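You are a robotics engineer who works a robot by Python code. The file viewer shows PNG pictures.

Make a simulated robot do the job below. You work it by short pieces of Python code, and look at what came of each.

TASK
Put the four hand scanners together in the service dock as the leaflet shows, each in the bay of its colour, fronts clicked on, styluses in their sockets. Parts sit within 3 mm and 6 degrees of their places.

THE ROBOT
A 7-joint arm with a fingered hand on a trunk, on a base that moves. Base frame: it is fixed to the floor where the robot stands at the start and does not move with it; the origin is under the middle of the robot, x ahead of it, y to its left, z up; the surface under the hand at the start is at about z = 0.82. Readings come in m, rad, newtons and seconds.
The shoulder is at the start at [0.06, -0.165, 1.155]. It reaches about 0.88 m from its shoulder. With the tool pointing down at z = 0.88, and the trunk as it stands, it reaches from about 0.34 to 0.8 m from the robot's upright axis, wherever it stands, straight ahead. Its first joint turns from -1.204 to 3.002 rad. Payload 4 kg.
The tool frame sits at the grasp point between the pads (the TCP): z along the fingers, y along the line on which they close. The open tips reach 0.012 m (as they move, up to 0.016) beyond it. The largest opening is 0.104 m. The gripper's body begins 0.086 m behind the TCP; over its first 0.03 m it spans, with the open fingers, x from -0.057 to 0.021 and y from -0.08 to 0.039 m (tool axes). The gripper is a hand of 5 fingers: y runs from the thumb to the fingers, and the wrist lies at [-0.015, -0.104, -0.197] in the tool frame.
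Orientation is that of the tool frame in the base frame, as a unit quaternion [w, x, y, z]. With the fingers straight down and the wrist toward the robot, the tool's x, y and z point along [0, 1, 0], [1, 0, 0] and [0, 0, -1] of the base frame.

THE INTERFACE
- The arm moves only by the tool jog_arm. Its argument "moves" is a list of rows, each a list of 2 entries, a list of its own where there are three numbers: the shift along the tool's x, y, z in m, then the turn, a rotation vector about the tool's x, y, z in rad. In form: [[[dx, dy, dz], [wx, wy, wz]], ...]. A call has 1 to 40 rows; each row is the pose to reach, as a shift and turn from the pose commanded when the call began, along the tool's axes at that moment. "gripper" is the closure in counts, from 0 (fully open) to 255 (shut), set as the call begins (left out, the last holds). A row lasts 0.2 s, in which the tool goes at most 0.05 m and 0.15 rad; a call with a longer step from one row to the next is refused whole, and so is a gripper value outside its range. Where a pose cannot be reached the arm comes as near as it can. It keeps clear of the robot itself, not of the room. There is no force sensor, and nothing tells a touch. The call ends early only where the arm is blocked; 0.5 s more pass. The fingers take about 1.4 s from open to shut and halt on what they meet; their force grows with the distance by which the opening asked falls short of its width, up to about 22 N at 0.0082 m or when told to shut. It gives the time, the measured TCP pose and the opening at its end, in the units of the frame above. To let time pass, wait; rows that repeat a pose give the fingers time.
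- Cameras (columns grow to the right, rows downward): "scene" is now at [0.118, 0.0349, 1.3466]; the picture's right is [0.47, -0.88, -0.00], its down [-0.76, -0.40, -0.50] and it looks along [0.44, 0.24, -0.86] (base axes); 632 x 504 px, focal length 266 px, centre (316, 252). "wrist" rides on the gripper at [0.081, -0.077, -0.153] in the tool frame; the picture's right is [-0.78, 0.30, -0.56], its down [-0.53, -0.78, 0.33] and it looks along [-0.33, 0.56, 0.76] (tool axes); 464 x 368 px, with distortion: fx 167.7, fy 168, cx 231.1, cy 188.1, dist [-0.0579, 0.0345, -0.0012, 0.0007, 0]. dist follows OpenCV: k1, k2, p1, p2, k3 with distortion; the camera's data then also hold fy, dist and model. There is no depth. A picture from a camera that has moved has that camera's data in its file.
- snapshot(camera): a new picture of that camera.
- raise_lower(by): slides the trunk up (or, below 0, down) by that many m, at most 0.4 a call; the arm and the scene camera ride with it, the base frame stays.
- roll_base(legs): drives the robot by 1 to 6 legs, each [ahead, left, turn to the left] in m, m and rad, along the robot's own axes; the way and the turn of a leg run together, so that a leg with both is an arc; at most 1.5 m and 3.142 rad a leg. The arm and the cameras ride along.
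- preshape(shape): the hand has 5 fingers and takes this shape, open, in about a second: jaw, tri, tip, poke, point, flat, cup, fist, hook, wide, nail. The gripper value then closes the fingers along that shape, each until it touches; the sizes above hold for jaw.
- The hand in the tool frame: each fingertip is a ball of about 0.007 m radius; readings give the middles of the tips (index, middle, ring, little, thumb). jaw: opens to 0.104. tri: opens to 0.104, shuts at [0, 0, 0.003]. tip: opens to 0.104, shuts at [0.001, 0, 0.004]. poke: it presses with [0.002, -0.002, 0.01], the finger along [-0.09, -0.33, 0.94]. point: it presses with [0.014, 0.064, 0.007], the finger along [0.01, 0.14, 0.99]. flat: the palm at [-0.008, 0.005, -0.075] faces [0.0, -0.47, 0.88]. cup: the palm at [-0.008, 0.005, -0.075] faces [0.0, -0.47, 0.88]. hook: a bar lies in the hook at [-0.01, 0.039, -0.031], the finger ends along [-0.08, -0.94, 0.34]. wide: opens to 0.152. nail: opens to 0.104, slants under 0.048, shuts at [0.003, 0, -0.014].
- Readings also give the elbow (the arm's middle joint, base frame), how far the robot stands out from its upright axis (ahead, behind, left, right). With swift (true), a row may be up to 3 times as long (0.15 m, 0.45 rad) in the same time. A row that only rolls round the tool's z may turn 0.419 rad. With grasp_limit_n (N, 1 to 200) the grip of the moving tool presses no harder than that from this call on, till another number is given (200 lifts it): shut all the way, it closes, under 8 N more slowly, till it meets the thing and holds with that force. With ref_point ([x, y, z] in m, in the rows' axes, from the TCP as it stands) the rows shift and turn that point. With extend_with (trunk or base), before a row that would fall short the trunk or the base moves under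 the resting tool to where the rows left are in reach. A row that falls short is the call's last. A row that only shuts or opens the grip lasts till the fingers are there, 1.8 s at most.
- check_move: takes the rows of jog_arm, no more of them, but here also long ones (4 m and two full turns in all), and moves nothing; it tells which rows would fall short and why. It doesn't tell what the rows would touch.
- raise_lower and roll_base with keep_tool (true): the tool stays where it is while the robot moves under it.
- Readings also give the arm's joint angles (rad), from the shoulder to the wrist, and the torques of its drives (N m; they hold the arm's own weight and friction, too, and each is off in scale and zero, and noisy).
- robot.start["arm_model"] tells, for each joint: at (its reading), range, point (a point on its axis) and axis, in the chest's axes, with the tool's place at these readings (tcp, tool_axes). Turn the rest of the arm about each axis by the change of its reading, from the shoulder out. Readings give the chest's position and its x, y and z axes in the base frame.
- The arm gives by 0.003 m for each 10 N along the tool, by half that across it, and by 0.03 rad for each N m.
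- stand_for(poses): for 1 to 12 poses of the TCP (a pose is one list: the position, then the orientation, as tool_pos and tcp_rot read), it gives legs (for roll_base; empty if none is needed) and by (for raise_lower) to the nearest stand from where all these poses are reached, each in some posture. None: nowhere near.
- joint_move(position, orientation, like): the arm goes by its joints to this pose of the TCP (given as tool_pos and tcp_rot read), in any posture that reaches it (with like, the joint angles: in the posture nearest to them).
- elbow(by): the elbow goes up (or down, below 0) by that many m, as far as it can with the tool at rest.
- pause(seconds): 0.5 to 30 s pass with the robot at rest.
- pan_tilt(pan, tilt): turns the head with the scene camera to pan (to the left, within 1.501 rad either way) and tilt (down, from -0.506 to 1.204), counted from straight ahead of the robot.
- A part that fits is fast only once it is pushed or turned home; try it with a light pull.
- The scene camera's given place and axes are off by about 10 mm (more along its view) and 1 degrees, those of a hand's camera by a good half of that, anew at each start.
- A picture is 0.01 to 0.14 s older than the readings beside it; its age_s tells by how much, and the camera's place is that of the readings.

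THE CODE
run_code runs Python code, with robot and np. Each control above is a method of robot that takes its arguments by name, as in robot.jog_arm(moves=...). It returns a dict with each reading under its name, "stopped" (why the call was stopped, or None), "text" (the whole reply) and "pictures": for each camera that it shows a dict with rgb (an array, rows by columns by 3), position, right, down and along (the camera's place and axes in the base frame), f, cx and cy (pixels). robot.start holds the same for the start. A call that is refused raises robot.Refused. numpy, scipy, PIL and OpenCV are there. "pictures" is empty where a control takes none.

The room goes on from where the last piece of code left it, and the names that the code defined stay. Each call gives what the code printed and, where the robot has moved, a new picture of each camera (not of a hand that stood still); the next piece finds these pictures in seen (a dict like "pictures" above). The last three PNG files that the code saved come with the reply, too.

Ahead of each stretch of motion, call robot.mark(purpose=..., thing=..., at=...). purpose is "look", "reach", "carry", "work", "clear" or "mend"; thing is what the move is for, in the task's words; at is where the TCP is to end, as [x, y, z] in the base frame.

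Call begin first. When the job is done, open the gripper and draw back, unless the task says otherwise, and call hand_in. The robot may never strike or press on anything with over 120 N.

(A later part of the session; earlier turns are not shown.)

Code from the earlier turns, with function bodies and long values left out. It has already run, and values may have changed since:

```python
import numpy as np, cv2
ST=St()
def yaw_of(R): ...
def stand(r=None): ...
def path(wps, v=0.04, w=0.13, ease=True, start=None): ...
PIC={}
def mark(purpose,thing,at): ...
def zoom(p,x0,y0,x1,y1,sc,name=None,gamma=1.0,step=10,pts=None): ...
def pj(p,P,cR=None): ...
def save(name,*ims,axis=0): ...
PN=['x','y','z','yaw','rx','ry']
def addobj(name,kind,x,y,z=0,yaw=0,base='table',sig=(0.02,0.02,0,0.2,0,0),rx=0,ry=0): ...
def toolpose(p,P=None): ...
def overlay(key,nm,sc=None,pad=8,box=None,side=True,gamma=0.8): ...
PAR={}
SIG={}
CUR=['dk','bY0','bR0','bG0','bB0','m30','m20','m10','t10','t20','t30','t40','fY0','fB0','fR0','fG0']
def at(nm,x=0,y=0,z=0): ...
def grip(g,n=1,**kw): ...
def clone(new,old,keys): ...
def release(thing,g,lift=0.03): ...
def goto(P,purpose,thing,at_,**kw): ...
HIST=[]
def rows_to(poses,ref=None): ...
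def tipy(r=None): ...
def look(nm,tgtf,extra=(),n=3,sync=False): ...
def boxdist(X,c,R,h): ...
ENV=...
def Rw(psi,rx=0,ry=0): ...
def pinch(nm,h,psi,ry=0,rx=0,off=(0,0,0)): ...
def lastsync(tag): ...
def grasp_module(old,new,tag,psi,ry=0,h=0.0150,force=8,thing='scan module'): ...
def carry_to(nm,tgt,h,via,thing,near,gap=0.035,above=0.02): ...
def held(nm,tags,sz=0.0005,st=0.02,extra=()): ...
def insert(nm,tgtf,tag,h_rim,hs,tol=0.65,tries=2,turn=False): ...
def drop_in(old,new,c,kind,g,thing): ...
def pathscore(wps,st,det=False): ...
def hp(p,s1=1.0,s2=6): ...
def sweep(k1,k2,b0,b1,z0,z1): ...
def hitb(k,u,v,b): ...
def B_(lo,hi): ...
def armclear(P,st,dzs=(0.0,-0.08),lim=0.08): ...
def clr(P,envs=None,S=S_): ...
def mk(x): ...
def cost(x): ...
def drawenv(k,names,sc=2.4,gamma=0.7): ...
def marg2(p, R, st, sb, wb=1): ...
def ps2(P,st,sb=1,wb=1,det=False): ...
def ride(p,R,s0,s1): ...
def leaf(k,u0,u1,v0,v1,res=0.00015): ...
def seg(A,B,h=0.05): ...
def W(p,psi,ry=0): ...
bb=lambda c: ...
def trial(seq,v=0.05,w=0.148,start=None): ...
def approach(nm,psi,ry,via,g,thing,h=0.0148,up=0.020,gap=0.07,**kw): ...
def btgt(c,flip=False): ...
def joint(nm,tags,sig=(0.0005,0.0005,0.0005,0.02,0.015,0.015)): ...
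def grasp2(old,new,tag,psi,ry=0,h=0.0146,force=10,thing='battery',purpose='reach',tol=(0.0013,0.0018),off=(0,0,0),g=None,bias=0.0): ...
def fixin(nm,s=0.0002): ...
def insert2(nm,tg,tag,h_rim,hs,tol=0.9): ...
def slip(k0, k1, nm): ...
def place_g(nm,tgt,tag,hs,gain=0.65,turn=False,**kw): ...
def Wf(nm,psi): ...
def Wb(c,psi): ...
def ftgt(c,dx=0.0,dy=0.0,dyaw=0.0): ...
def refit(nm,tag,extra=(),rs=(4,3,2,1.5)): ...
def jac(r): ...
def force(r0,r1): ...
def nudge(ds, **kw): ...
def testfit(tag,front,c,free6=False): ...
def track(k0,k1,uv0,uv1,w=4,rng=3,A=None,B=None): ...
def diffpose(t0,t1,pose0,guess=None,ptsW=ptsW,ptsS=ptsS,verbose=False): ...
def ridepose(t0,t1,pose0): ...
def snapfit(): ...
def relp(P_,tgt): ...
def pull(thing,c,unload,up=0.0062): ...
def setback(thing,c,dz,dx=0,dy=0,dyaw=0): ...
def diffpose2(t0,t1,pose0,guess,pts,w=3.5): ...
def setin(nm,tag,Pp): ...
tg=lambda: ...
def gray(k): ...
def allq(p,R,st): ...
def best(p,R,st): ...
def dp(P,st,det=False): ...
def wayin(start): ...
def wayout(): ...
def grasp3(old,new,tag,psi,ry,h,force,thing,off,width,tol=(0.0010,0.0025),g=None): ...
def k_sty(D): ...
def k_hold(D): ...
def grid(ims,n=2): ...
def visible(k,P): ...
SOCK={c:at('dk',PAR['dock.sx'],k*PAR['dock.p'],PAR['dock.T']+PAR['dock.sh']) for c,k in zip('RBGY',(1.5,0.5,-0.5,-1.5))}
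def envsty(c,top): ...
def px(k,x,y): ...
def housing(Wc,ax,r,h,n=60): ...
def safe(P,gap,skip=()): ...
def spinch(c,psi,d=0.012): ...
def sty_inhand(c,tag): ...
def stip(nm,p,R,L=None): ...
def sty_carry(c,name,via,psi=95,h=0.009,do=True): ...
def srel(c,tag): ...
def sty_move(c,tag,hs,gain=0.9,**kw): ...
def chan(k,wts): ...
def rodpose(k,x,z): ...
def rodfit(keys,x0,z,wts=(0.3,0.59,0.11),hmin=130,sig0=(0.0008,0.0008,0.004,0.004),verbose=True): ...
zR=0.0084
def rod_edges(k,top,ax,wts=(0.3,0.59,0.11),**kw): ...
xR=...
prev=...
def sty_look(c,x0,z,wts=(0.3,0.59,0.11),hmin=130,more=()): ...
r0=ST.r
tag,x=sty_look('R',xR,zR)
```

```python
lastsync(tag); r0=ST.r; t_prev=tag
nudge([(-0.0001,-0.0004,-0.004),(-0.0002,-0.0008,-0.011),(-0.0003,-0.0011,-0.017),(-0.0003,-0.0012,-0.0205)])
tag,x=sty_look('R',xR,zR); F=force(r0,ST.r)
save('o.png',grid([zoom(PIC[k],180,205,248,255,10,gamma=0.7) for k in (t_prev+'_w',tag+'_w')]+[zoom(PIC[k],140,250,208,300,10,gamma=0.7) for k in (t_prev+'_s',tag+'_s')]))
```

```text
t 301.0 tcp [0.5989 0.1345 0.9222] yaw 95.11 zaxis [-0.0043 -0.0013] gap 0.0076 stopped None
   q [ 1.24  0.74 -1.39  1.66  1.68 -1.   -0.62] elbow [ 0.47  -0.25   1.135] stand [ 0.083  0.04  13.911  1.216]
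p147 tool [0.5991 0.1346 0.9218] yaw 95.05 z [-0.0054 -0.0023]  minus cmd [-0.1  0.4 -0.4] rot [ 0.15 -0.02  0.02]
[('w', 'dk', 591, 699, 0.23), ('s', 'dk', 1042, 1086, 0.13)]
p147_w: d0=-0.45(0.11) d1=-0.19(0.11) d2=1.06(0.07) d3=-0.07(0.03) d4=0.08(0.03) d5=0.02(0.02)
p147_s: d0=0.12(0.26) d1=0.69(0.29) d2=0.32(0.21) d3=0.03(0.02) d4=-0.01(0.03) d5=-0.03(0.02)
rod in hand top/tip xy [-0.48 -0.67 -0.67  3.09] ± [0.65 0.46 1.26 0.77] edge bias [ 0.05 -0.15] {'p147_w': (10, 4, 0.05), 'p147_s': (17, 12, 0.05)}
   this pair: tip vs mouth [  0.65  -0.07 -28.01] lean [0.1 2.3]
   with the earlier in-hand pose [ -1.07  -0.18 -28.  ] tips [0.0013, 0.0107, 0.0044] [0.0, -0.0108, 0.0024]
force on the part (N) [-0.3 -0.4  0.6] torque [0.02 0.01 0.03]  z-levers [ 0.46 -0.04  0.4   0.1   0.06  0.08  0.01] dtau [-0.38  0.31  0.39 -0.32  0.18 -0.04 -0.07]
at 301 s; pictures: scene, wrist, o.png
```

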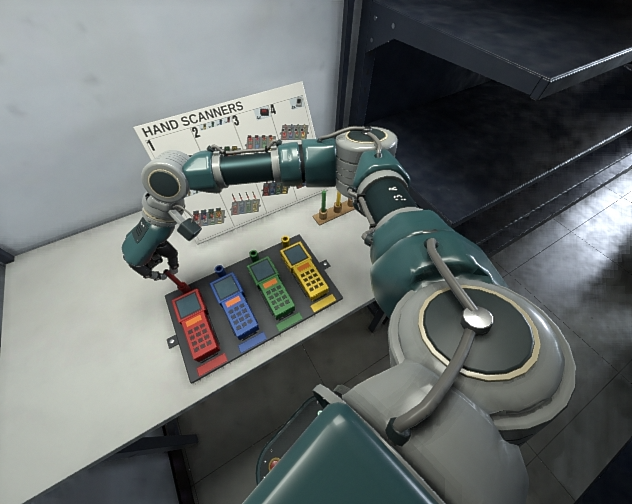

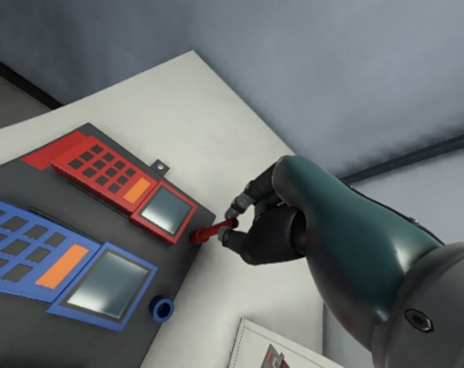

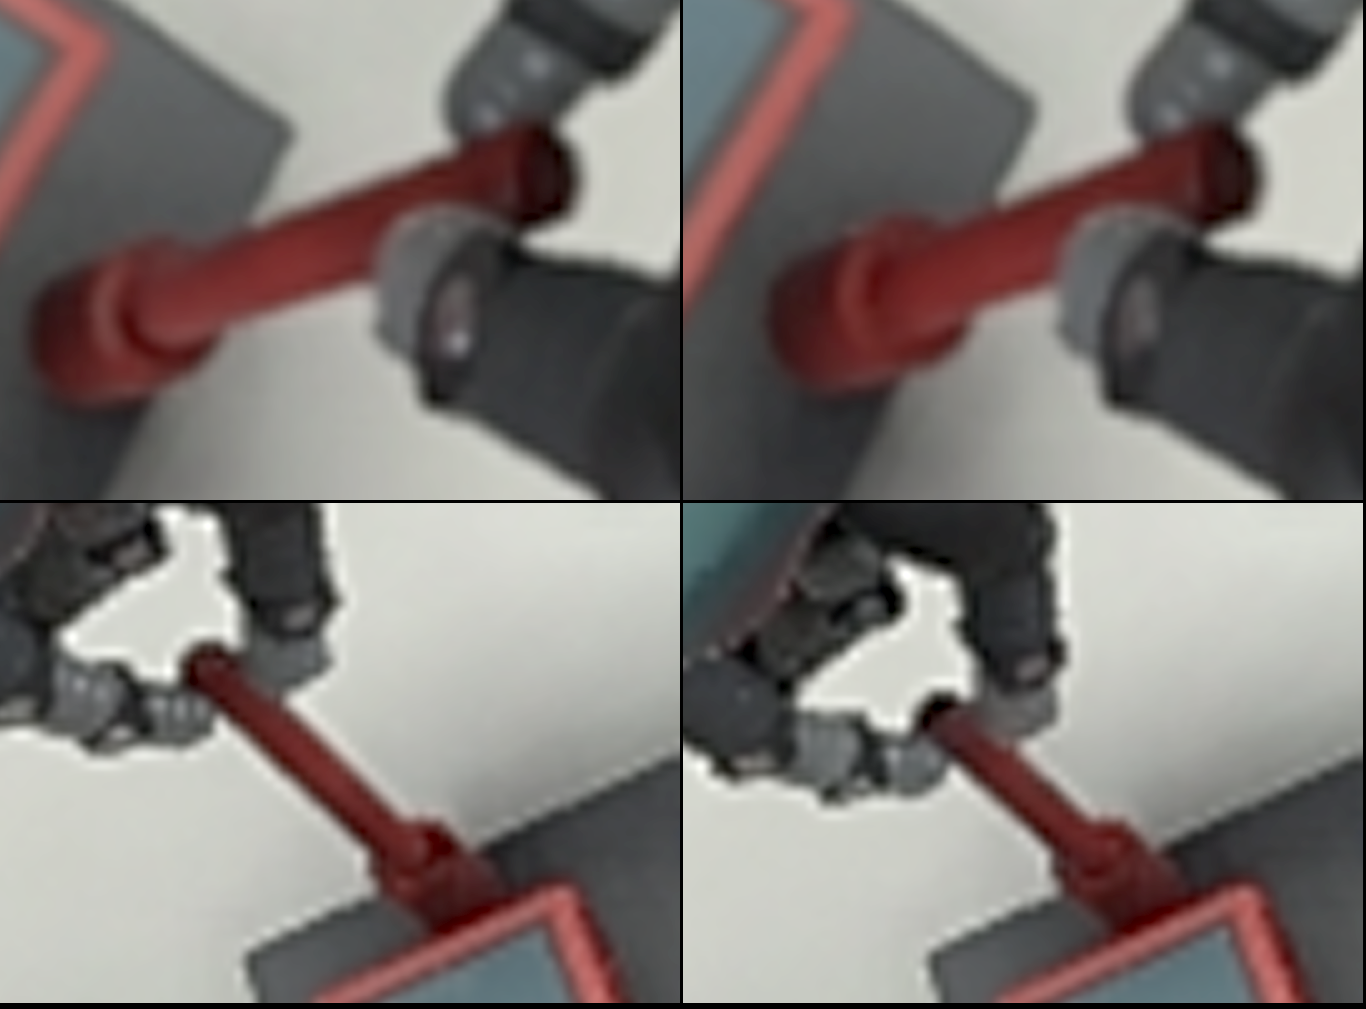

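```python
lastsync(tag); t_prev=tag
mark('work','red stylus (push home)',SOCK['R']+[0,0,0.060])
nudge([(0,-0.0005,-0.002),(0,-0.001,-0.0042)])
tag,x=sty_look('R',xR,zR); F=force(r0,ST.r)
save('o.png',grid([zoom(PIC[k],180,205,248,255,10,gamma=0.7) for k in (t_prev+'_w',tag+'_w')]+[zoom(PIC[k],140,250,208,300,10,gamma=0.7) for k in (t_prev+'_s',tag+'_s')]))
```

```text
t 301.7 tcp [0.5984 0.1342 0.9209] yaw 95.11 zaxis [-0.002   0.0003] gap 0.0085 stopped None
   q [ 1.24  0.74 -1.39  1.66  1.68 -1.   -0.62] elbow [ 0.469 -0.254  1.132] stand [ 0.083  0.04  13.911  1.216]
p148 tool [0.5984 0.1341 0.9212] yaw 95.13 z [-0.0046 -0.0008]  minus cmd [-0.3  0.6  2.9] rot [ 0.16 -0.12  0.06]
[('w', 'dk', 593, 692, 0.21), ('s', 'dk', 1037, 1094, 0.13)]
p148_w: d0=0.50(0.11) d1=0.42(0.11) d2=-0.47(0.07) d3=-0.08(0.03) d4=0.04(0.03) d5=-0.07(0.02)
p148_s: d0=0.15(0.26) d1=0.69(0.29) d2=0.20(0.21) d3=0.03(0.02) d4=-0.01(0.03) d5=-0.03(0.02)
rod in hand top/tip xy [-0.45 -0.14 -0.36  2.69] ± [0.63 0.44 1.27 0.78] edge bias [ 0.07 -0.13] {'p148_w': (10, 3, 0.05), 'p148_s': (16, 11, 0.04)}
   this pair: tip vs mouth [  0.63   0.4  -29.47] lean [0.2 1.7]
   with the earlier in-hand pose [ -0.75  -0.09 -29.46] tips [0.0013, 0.0107, 0.0044] [0.0007, -0.0106, 0.0027]
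force on the part (N) [-0.5 -0.4 -2.9] torque [ 0.02 -0.01  0.04]  z-levers [ 0.46 -0.04  0.4   0.1   0.06  0.08  0.01] dtau [-2.03  0.54 -1.1  -0.25 -0.07 -0.33 -0.12]
at 302 s; pictures: scene, wrist, o.png
```

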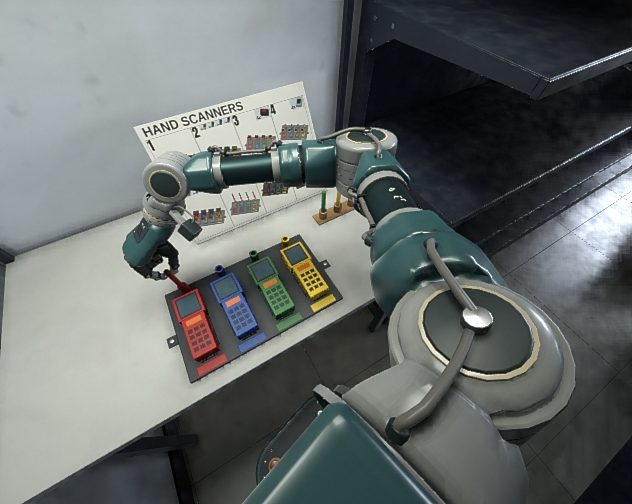

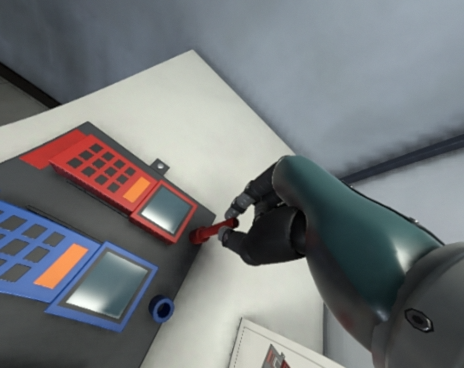

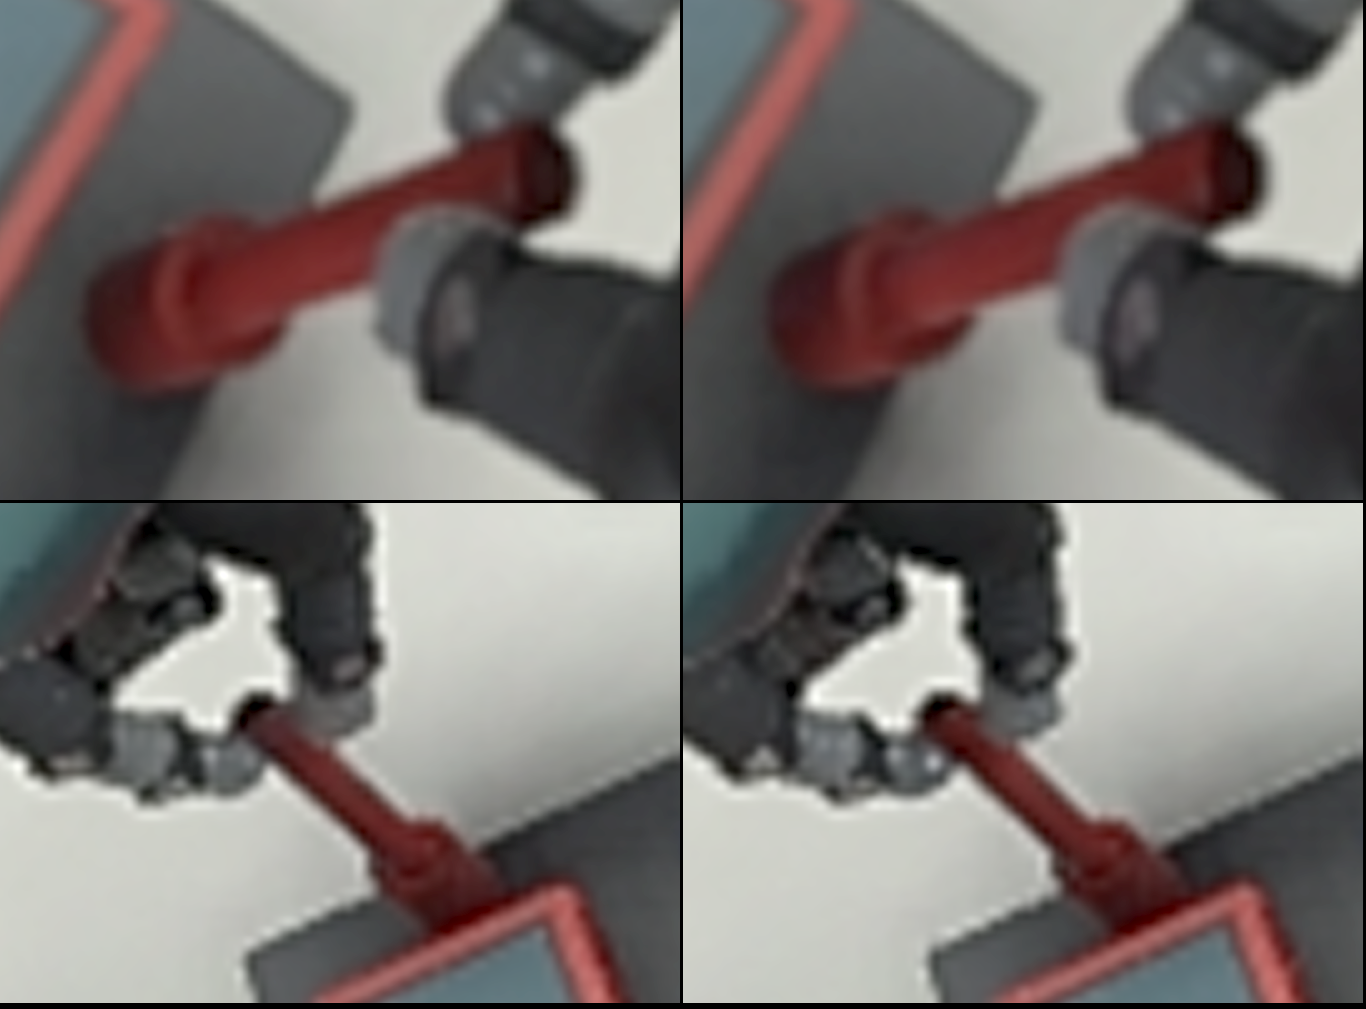

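```python
def sty_placed(c):
    CUR[CUR.index('s'+c+'h')]='s'+c+'p'
    addobj('s'+c+'p','sty',SOCK[c][0],SOCK[c][1],0.1078,0,'table',(0.003,0.003,0.002,0,0.04,0.04)); envsty(c,at('s'+c+'p'))
def sty_reach(prev,prevname,c,name,via,psi,go=True):
    p0,R0_=ST.cmd; y0=yaw_of(R0_); G=spinch(c,psi)
    P=[(p0+[0,0,dz],R0_) for dz in (0.012,0.030)]
    P+=path(list(via)+[(G[0],G[1],G[2]+0.036,psi,0,0)],v=0.045,w=0.145,start=P[-1],ease=False)
    P+=[(G+[0,0,dz],Rw(psi,0,0)) for dz in (0.028,0.016,0.005,0)]
    print(len(P),'rows',[(round(float(p[1]),3),round(float(p[2]),3),round(yaw_of(R))) for p,R in P],'dp',dp(P,stand()))
    safe(P[2:-3],0.028); safe(P,0.028,skip=('sty'+c,'sty'+prev))
    assert 'every row is in reach' in robot.check_move(moves=rows_to(P))['text']
    if not go: return
    release(prevname,184)
    if ST.r['finger_gap']<0.023: grip(184,n=2)
    goto(P,'reach',name,G)
    tag=look(None,None,extra=['s'+c,'s'+prev+'p']); tp=np.array(ST.r['fingertips']); t,R=toolpose(PIC[tag+'_w'])
    print('stylus in tool axes at the pinch height (mm)',(R.T@(at('s'+c,0,0,-0.012)-t)*1000).round(1),'tips middle',((tp[0]+tp[4])*500).round(1))
    save('o.png',overlay(tag+'_w','s'+c,pad=25),overlay(tag+'_s','s'+prev+'p',pad=18)); return tag
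sty_placed('R'); lastsync(tag)
tag=sty_reach('R','red stylus','B','blue stylus',[(0.600,0.10,0.972,91,0,0),(0.612,-0.12,0.978,60,0,0),(0.630,-0.34,0.968,29,0,0)],25)
```

```text
18 rows [(0.134, 0.933, 95), (0.134, 0.951, 95), (0.097, 0.972, 91), (0.054, 0.975, 85), (0.01, 0.976, 79), (-0.033, 0.977, 73), (-0.077, 0.978, 66), (-0.12, 0.978, 60), (-0.164, 0.978, 54), (-0.207, 0.977, 47), (-0.25, 0.975, 41), (-0.294, 0.972, 35), (-0.337, 0.968, 29), (-0.378, 0.954, 25), (-0.378, 0.946, 25), (-0.378, 0.934, 25), (-0.378, 0.923, 25), (-0.378, 0.918, 25)] dp 0.59
clearance {'styR': (0.031, 0, [0.01, 0.02, 0.0]), 'styG': (0.035, 9, [0.01, 0.02, 0.0]), 'styY': (0.027, 12, [0.01, 0.02, 0.0]), 'styB': (0.013, 12, [0.0, -0.02, 0.0])}
  arm {'shelfUp': (0.061, 11, 13, [0.22, -0.44, 1.14])} margin 0.59
clearance {'styR': (0.004, 0, [0.0, -0.02, 0.0]), 'styG': (0.035, 11, [0.01, 0.02, 0.0]), 'styY': (0.021, 17, [0.01, 0.03, -0.01]), 'styB': (0.005, 17, [0.0, -0.02, 0.0])}
  arm {'shelfUp': (0.061, 13, 13, [0.22, -0.44, 1.14])} margin 0.59
t 303.4 tcp [0.5988 0.1334 0.9195] yaw 95.11 zaxis [-0.0043 -0.0013] gap 0.0287 stopped None
   q [ 1.24  0.74 -1.4   1.66  1.68 -0.99 -0.62] elbow [ 0.471 -0.251  1.133] stand [ 0.083  0.04  13.911  1.216]
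   tips [[-0.0008, 0.0211, 0.0044], [-0.0087, -0.0035, -0.049], [-0.0252, -0.0058, -0.0571], [-0.0371, -0.0075, -0.0622], [-0.0005, -0.0226, 0.003]]
t 307.6 tcp [ 0.6321 -0.3792  0.9146] yaw 25.10 zaxis [0.0071 0.0042] gap 0.0287 stopped None
   q [ 1.03  1.69 -1.41  1.54  2.02 -0.61 -0.6 ] elbow [ 0.242 -0.433  1.23 ] stand [ 0.081  0.038 13.911  1.216]
p149 tool [ 0.6325 -0.3789  0.9149] yaw 25.15 z [0.0059 0.0035]  minus cmd [-0.5 -1.1 -3.4] rot [ 0.2  -0.34  0.15]
[('w', 'dk', 405, 411, 0.17), ('w', 'sB', 74, 79, 0.14), ('s', 'dk', 1080, 1105, 0.13), ('s', 'sB', 54, 54, 0.08), ('s', 'sRp', 84, 84, 0.08)]
p149_w: d0=0.12(0.14) d1=0.53(0.11) d2=-0.45(0.13) d3=0.03(0.03) d4=0.01(0.03) d5=-0.07(0.02)
p149_s: d0=0.01(0.25) d1=0.61(0.26) d2=0.32(0.21) d3=0.04(0.02) d4=-0.01(0.03) d5=-0.06(0.01)
sB: x=631.70(0.35) y=-377.42(0.20) z=103.43(0.36) rx=-0.02(0.30) ry=-0.21(0.47)
sRp: x=600.52(1.45) y=133.58(0.51) z=108.36(1.71) rx=-1.45(0.78) ry=0.37(2.04)
stylus in tool axes at the pinch height (mm) [ 1.1 -0.9  0.4] tips middle [-0.6 -0.7  3.7]
at 308 s; pictures: scene, wrist, o.png
```

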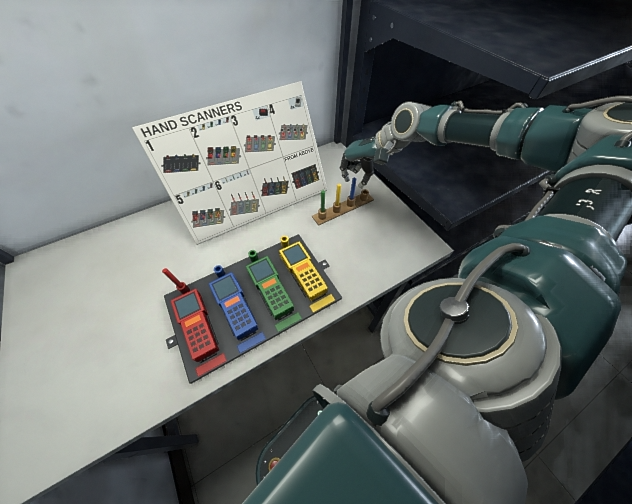

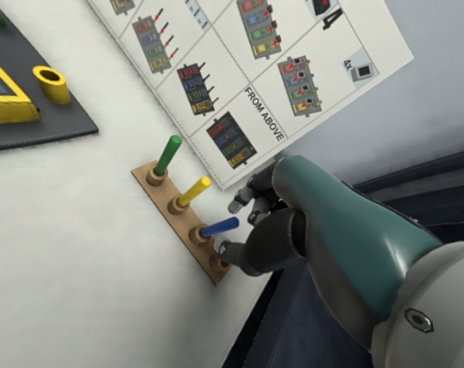

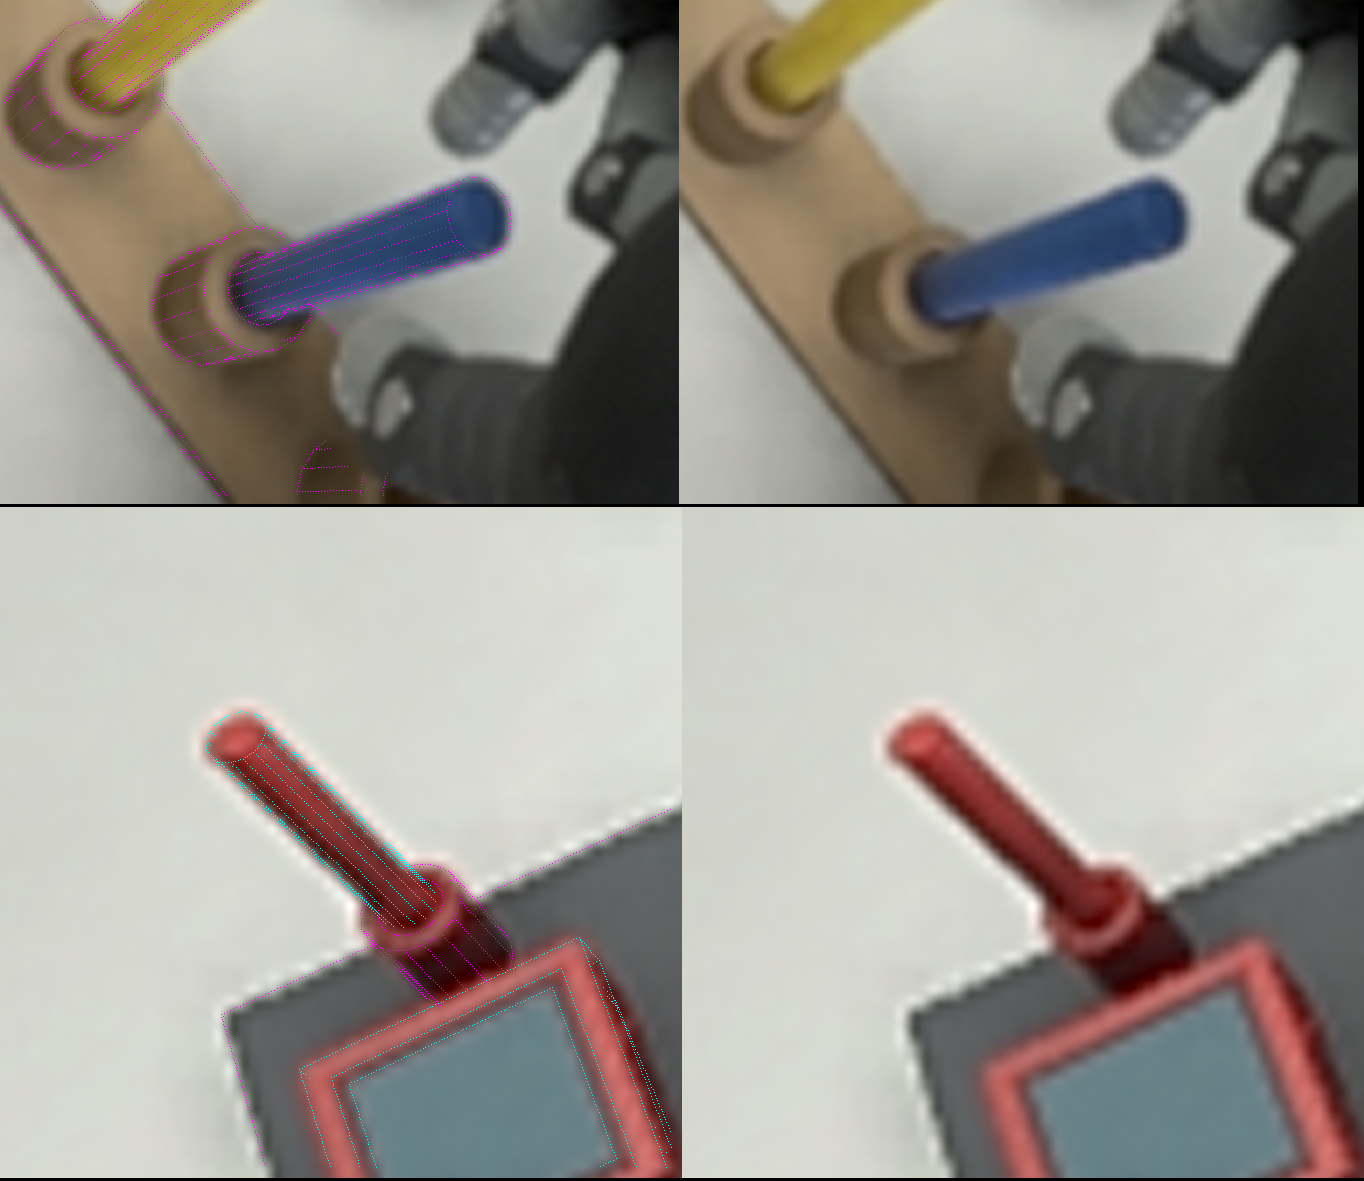

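```python
def sty_carry(c,name,via,psi=105,h=0.007):
    nm='s'+c+'h'; p0,R0_=ST.cmd
    P=[(p0+[0,0,dz],R0_) for dz in (0.008,0.022,0.040)]
    off=stip(nm,np.zeros(3),Rw(psi,0,0))[0]; Hv=SOCK[c]+[0,0,h]-off
    P+=path([(a_,b_,z_-off[2],y_,0,0) for a_,b_,z_,y_ in via]+[(Hv[0],Hv[1]-0.008,Hv[2]+0.019,psi-2,0,0)],v=0.045,w=0.145,start=P[-1],ease=False)
    P+=[(Hv+[0,0,dz],Rw(psi,0,0)) for dz in (0.014,0.008,0.003,0)]
    dm={}
    for i,(p,R) in enumerate(P):
        t,ax=stip(nm,p,R); X=t+ax*np.linspace(0,0.1,8)[:,None]
        for n,e in ENV.items():
            d=float(boxdist(X,*e).min())-0.0055
            if d<dm.get(n,(0.06,))[0]: dm[n]=(round(d,3),i)
    print(len(P),'rows; stylus clear',dm,'tip',[tuple(stip(nm,p,R)[0].round(3).tolist()) for p,R in P],'dp',dp(P,stand()))
    safe(P,0.011); assert all(v[0]>0.012 for v in dm.values())
    goto(P,'carry',name,Hv-[0,0,h+0.028])
def sty_pinch(c,tag):
    grip(255,grasp_limit_n=8)
    if ST.r['finger_gap']>0.0135: grip(255,n=3)
    assert 0.005<ST.r['finger_gap']<0.0135
    nm='s'+c; clone(nm+'0',nm,[k for k in PIC if nm in PIC[k].get('objs',[])])
    for k in PIC:
        if nm in PIC[k].get('M',{}): PIC[k]['M'][nm+'0']=PIC[k]['M'].pop(nm)
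    for n_,s_ in zip(PN,(0.0015,0.0015,0.0004,0,0.02,0.02)): SIG[nm+'.'+n_]=s_
    tag=look(None,None,extra=[nm]); sty_inhand(c,tag)
    x,y,z,yw,rx,ry=[PAR[nm+'h.'+n] for n in PN]; L=PAR['sty.L']; return tag,np.array([x,y,x-ry*L,y+rx*L]),z
tag,xB,zB=sty_pinch('B',tag); print(xB,zB)
sty_carry('B','blue stylus',[(0.622,-0.372,0.879,26),(0.597,-0.335,0.884,33),(0.590,-0.20,0.886,58),(0.595,-0.04,0.886,90)])
WB=(0.5,0.5,0)
tag,x=sty_look('B',xB,zB,WB)
```

```text
t 309.3 tcp [ 0.6323 -0.3793  0.9149] yaw 25.10 zaxis [0.0071 0.0042] gap 0.0088 stopped None
   q [ 1.03  1.69 -1.41  1.54  2.02 -0.61 -0.6 ] elbow [ 0.242 -0.433  1.23 ] stand [ 0.081  0.038 13.911  1.216]
   tips [[0.0022, 0.0091, 0.0042], [-0.0094, -0.003, -0.0518], [-0.0254, -0.0075, -0.0599], [-0.0363, -0.0071, -0.0662], [0.0002, -0.0127, 0.0023]]
p150 tool [ 0.6327 -0.379   0.9152] yaw 25.13 z [0.0064 0.0033]  minus cmd [-0.4 -1.2 -3.1] rot [ 0.19 -0.37  0.13]
[('w', 'dk', 407, 413, 0.14), ('w', 'sB', 45, 53, 0.14), ('s', 'dk', 1076, 1101, 0.13), ('s', 'sB', 41, 41, 0.1)]
p150_w: d0=0.02(0.14) d1=0.57(0.11) d2=-0.36(0.13) d3=0.02(0.03) d4=-0.01(0.03) d5=-0.08(0.02)
p150_s: d0=-0.01(0.25) d1=0.55(0.27) d2=0.37(0.21) d3=0.04(0.02) d4=-0.01(0.03) d5=-0.05(0.01)
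sB: x=630.50(0.50) y=-378.08(0.39) z=103.51(0.38) rx=0.53(0.57) ry=-0.44(0.77)
sBh: x=1.05(0.00) y=2.20(0.00) z=11.32(0.00) yaw=-115.05(0.00) rx=-0.19(0.00) ry=-0.27(0.00)
[0.001  0.0022 0.0015 0.0019] 0.011315378166359134
17 rows; stylus clear {'styY': (0.025, 3), 'styG': (0.033, 5)} tip [(0.631, -0.377, 0.835), (0.631, -0.377, 0.849), (0.631, -0.377, 0.867), (0.602, -0.352, 0.883), (0.592, -0.309, 0.885), (0.589, -0.265, 0.886), (0.588, -0.22, 0.886), (0.588, -0.178, 0.886), (0.589, -0.137, 0.886), (0.591, -0.097, 0.886), (0.593, -0.056, 0.886), (0.595, -0.011, 0.886), (0.598, 0.034, 0.885), (0.598, 0.042, 0.88), (0.598, 0.042, 0.874), (0.598, 0.042, 0.869), (0.598, 0.042, 0.866)] dp 0.61
clearance {'styY': (0.023, 0, [0.01, 0.02, -0.01]), 'styG': (0.042, 5, [-0.01, 0.01, 0.0])}
  arm {'shelfUp': (0.06, 2, 13, [0.22, -0.44, 1.14])} margin 0.58
t 313.1 tcp [0.5981 0.0443 0.9542] yaw 104.86 zaxis [-0.006   0.0005] gap 0.0083 stopped None
   q [ 1.26  0.93 -1.35  1.69  1.9  -1.16 -0.96] elbow [ 0.445 -0.305  1.162] stand [ 0.081  0.039 13.903  1.22 ]
p151 tool [0.5981 0.0432 0.9544] yaw 104.89 z [-0.0066 -0.0019]  minus cmd [-0.7 -0.5 -0.2] rot [-0.11  0.38 -0.11]
[('w', 'dk', 869, 935, 0.17), ('s', 'dk', 1080, 1106, 0.13)]
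p151_w: d0=0.54(0.11) d1=0.64(0.10) d2=-0.67(0.06) d3=0.04(0.02) d4=0.00(0.02) d5=-0.18(0.01)
p151_s: d0=0.22(0.26) d1=0.67(0.27) d2=0.25(0.21) d3=0.04(0.02) d4=0.00(0.03) d5=-0.04(0.01)
rod in hand top/tip xy [0.58 2.06 1.53 3.08] ± [0.34 0.19 0.39 0.17] edge bias [ 0.07 -0.16] {'p151_w': (13, 23, 0.06), 'p151_s': (31, 32, 0.07)}
   this pair: tip vs mouth [-0.46 -2.25  6.29] lean [0.8 0.8]
   with the earlier in-hand pose [-0.75 -1.08  6.29] tips [0.0008, 0.0085, 0.0038] [-0.0001, -0.0136, 0.0027]
at 313 s; pictures: scene, wrist, o.png
```

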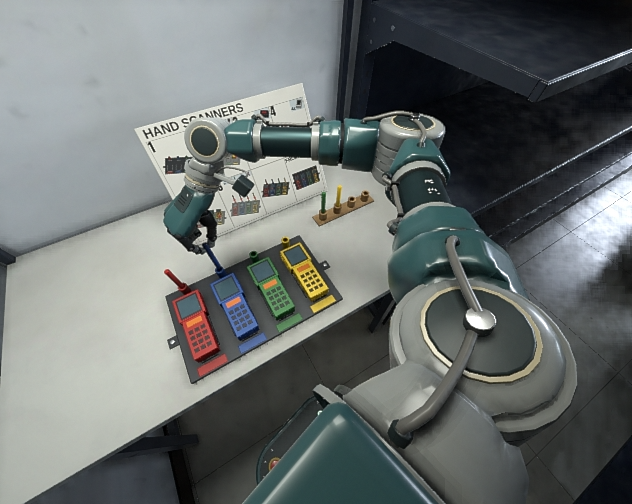

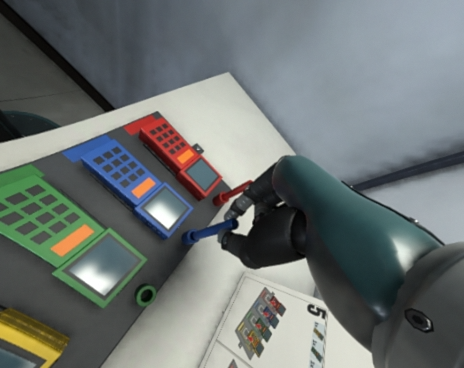

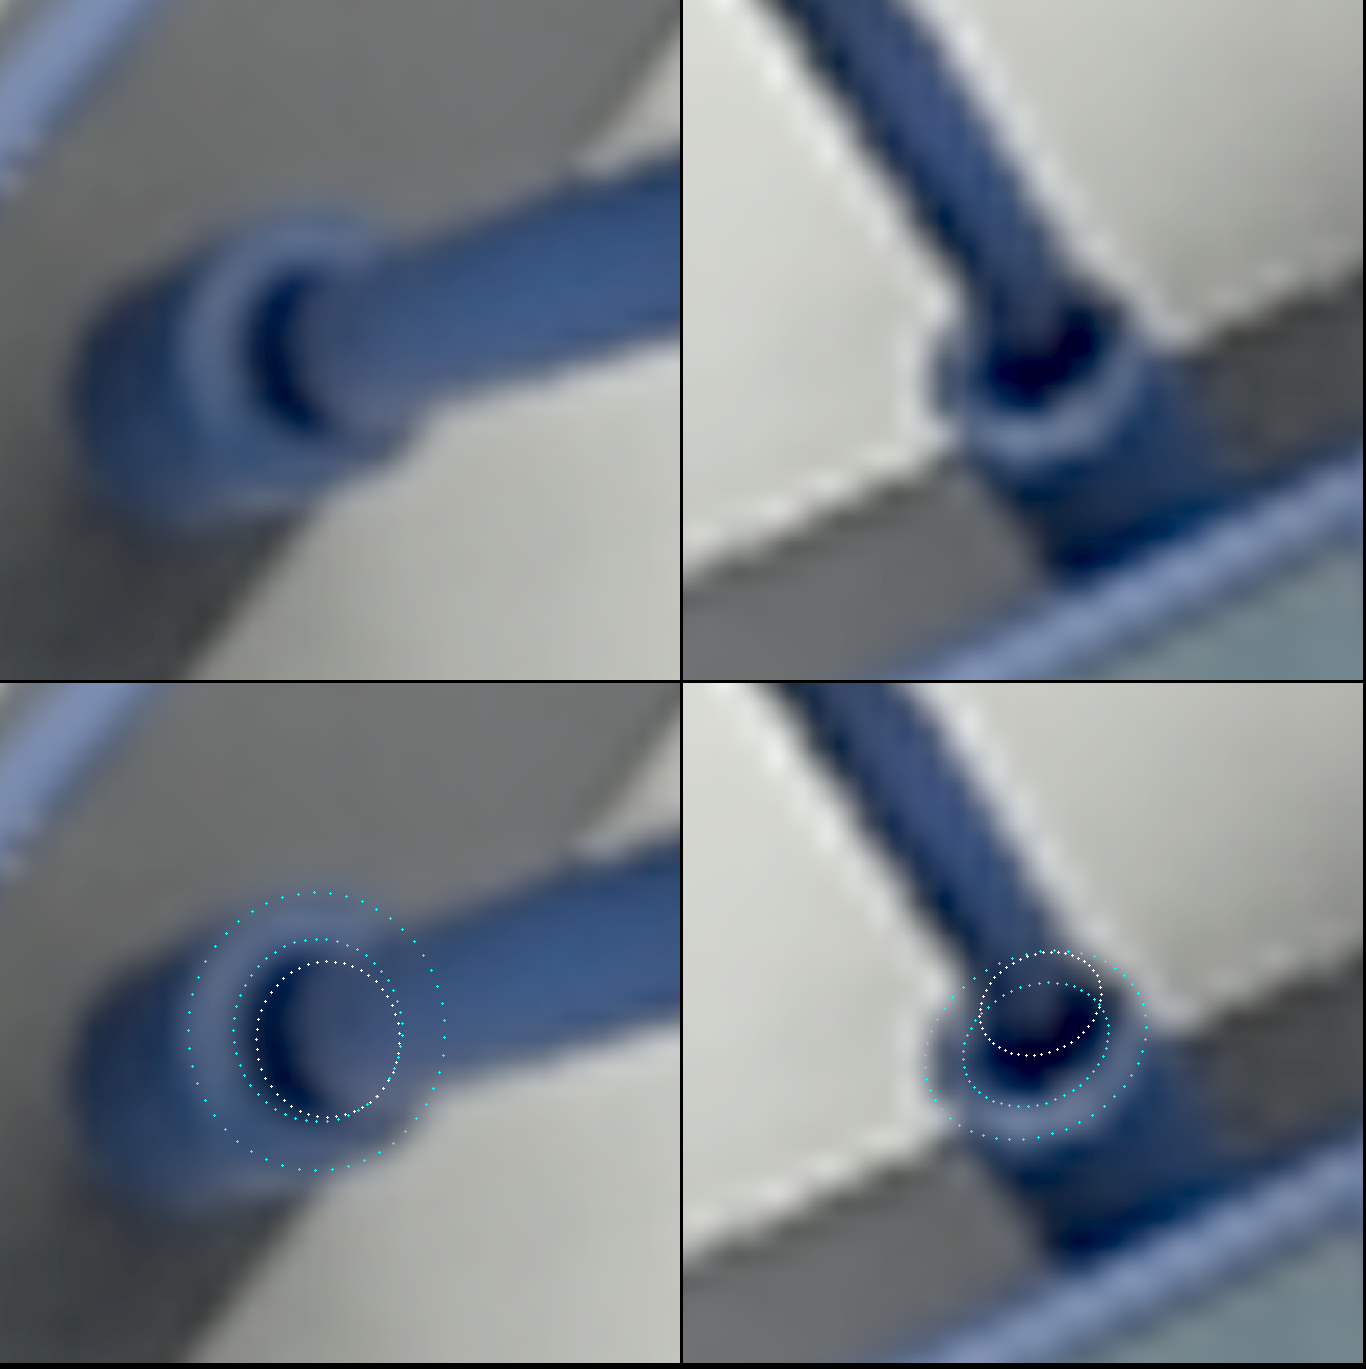

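```python
xB=x; lastsync(tag); nudge([(0.0004,0.0019,-0.002),(0.0004,0.0020,-0.0048)])
tag,x=sty_look('B',xB,zB,WB)
```

```text
t 313.9 tcp [0.6004 0.0455 0.9481] yaw 104.86 zaxis [-0.006   0.0005] gap 0.0083 stopped None
   q [ 1.26  0.92 -1.35  1.68  1.9  -1.15 -0.96] elbow [ 0.446 -0.305  1.156] stand [ 0.081  0.039 13.911  1.22 ]
p152 tool [0.6005 0.0453 0.9489] yaw 104.79 z [-0.0053 -0.0003]  minus cmd [ 1.5  0.6 -0.2] rot [ 0.05 -0.07  0.07]
[('w', 'dk', 875, 938, 0.19), ('s', 'dk', 1058, 1095, 0.13)]
p152_w: d0=-0.18(0.11) d1=-0.27(0.10) d2=-1.04(0.07) d3=0.03(0.02) d4=0.08(0.02) d5=-0.13(0.01)
p152_s: d0=0.17(0.26) d1=0.70(0.27) d2=0.27(0.21) d3=0.05(0.02) d4=-0.00(0.03) d5=-0.05(0.01)
rod in hand top/tip xy [0.57 1.84 2.24 3.27] ± [0.35 0.2  0.43 0.2 ] edge bias [ 0.09 -0.19] {'p152_w': (13, 21, 0.06), 'p152_s': (28, 29, 0.06)}
   this pair: tip vs mouth [ 0.64 -0.37  1.04] lean [1.1 1. ]
   with the earlier in-hand pose [ 1.28 -0.01  1.04] tips [0.0008, 0.0085, 0.0038] [-0.0001, -0.0136, 0.0027]
at 314 s; pictures: scene, wrist, o.png
```

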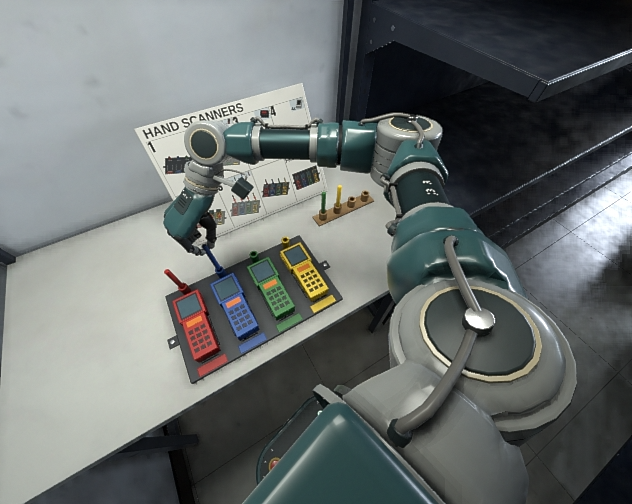

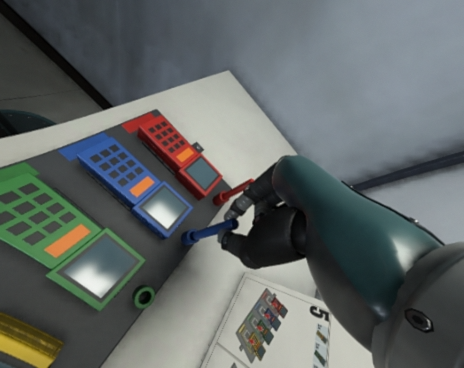

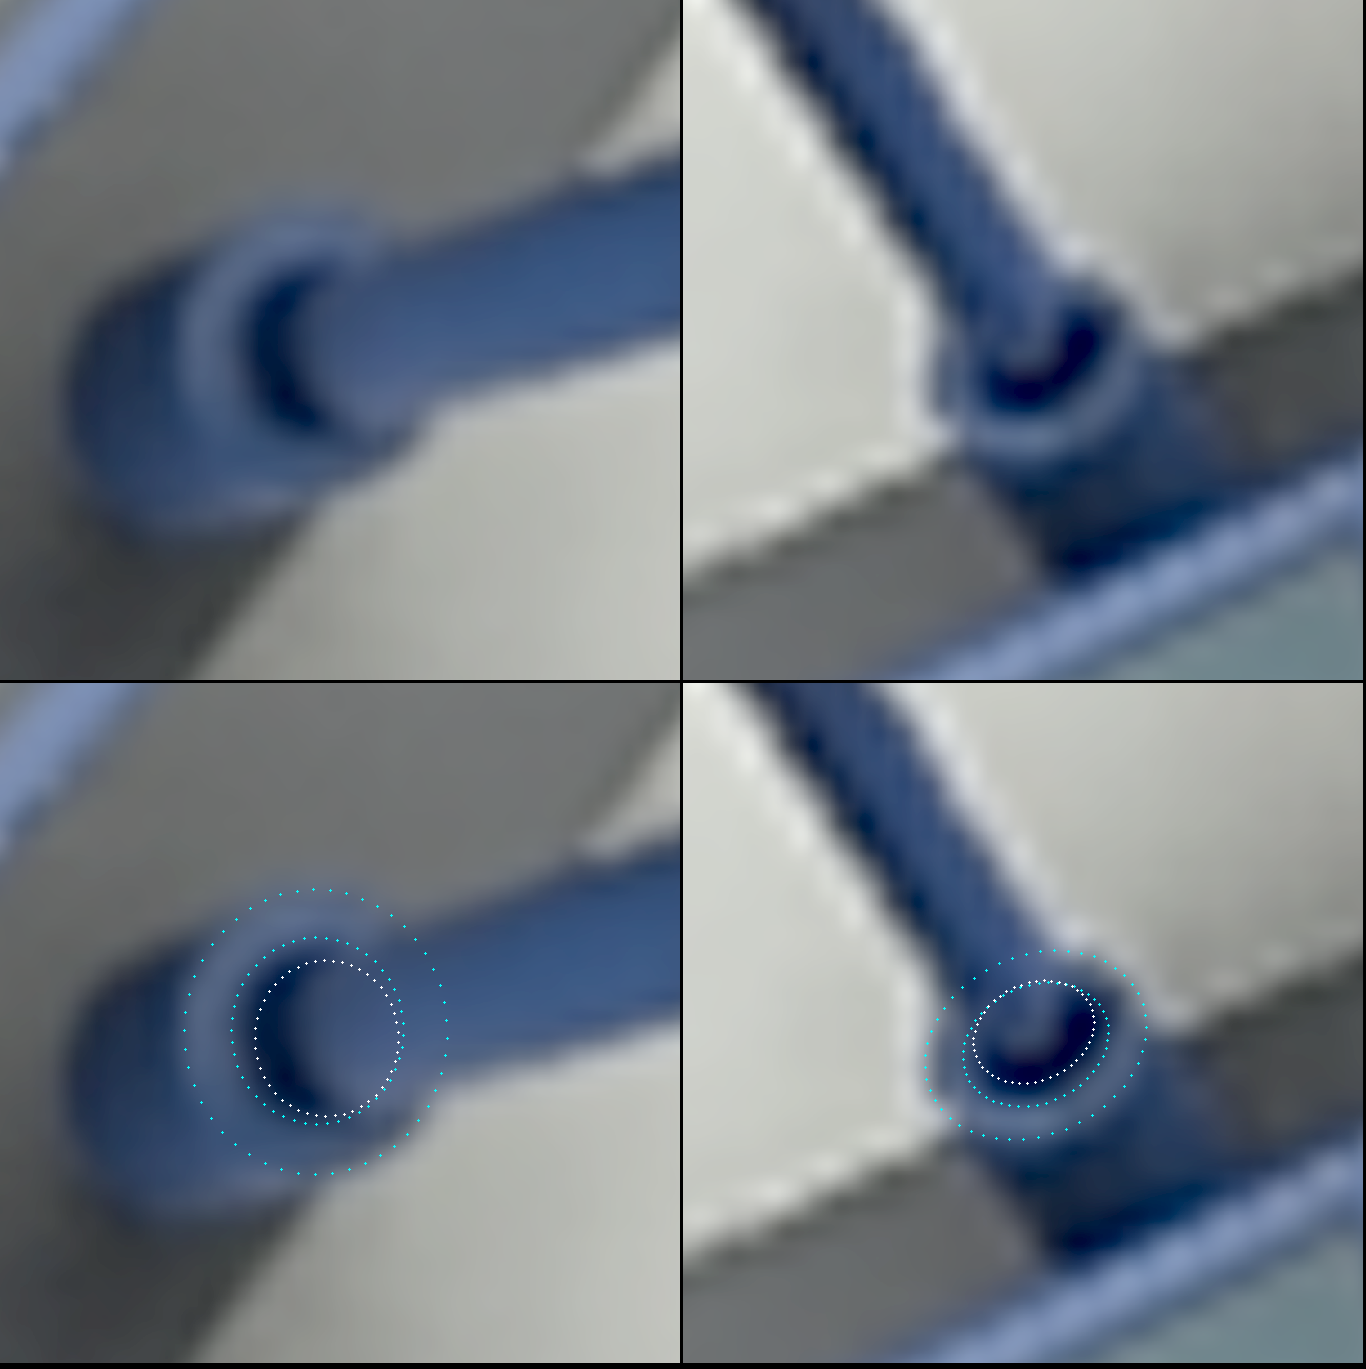

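```python
def cmpv(t0,t1,c):
    u,v=pj(PIC[t1+'_s'],SOCK[c]+[0,0,0.04]); u=int(u); v=int(v)
    save('o.png',grid([zoom(PIC[k+'_w'],180,205,248,255,10,gamma=0.7) for k in (t0,t1)]+[zoom(PIC[k+'_s'],u-34,v-28,u+34,v+22,10,gamma=0.7) for k in (t0,t1)]))
lastsync(tag); r0=ST.r; t_prev=tag
nudge([(-0.0006,0.0001,-0.002),(-0.0008,0.0001,-0.006),(-0.0009,0,-0.0115)])
tag,x=sty_look('B',(xB+x)/2,zB,WB); F=force(r0,ST.r); cmpv(t_prev,tag,'B')
```

```text
t 314.8 tcp [0.6002 0.0445 0.9388] yaw 104.86 zaxis [-0.0042 -0.0016] gap 0.0057 stopped None
   q [ 1.24  0.92 -1.36  1.67  1.89 -1.14 -0.98] elbow [ 0.443 -0.3    1.152] stand [ 0.081  0.039 13.911  1.22 ]
p153 tool [0.6004 0.0446 0.9384] yaw 104.86 z [-0.0051 -0.0025]  minus cmd [ 0.9 -0.3  1.3] rot [-0.15 -0.09  0.19]
[('w', 'dk', 826, 895, 0.19), ('s', 'dk', 1068, 1102, 0.13)]
p153_w: d0=-1.04(0.11) d1=0.31(0.10) d2=0.75(0.06) d3=-0.01(0.02) d4=0.03(0.02) d5=-0.16(0.01)
p153_s: d0=0.08(0.26) d1=0.60(0.27) d2=0.31(0.21) d3=0.04(0.02) d4=0.00(0.03) d5=-0.05(0.01)
rod in hand top/tip xy [0.61 1.17 1.35 3.54] ± [0.42 0.26 0.62 0.29] edge bias [ 0.07 -0.13] {'p153_w': (10, 15, 0.05), 'p153_s': (23, 24, 0.05)}
   this pair: tip vs mouth [ 0.92 -0.66 -8.86] lean [0.4 1.6]
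   with the earlier in-hand pose [ 0.32 -0.44 -8.86] tips [0.0005, 0.0099, 0.0048] [0.0012, -0.0123, 0.0027]
force on the part (N) [-0.   0.2 -0.1] torque [0.   0.   0.02]  z-levers [ 0.44 -0.02  0.38  0.08  0.09  0.05  0.01] dtau [ 0.   -0.43  0.   -0.29  0.04 -0.01 -0.03]
at 315 s; pictures: scene, wrist, o.png
```

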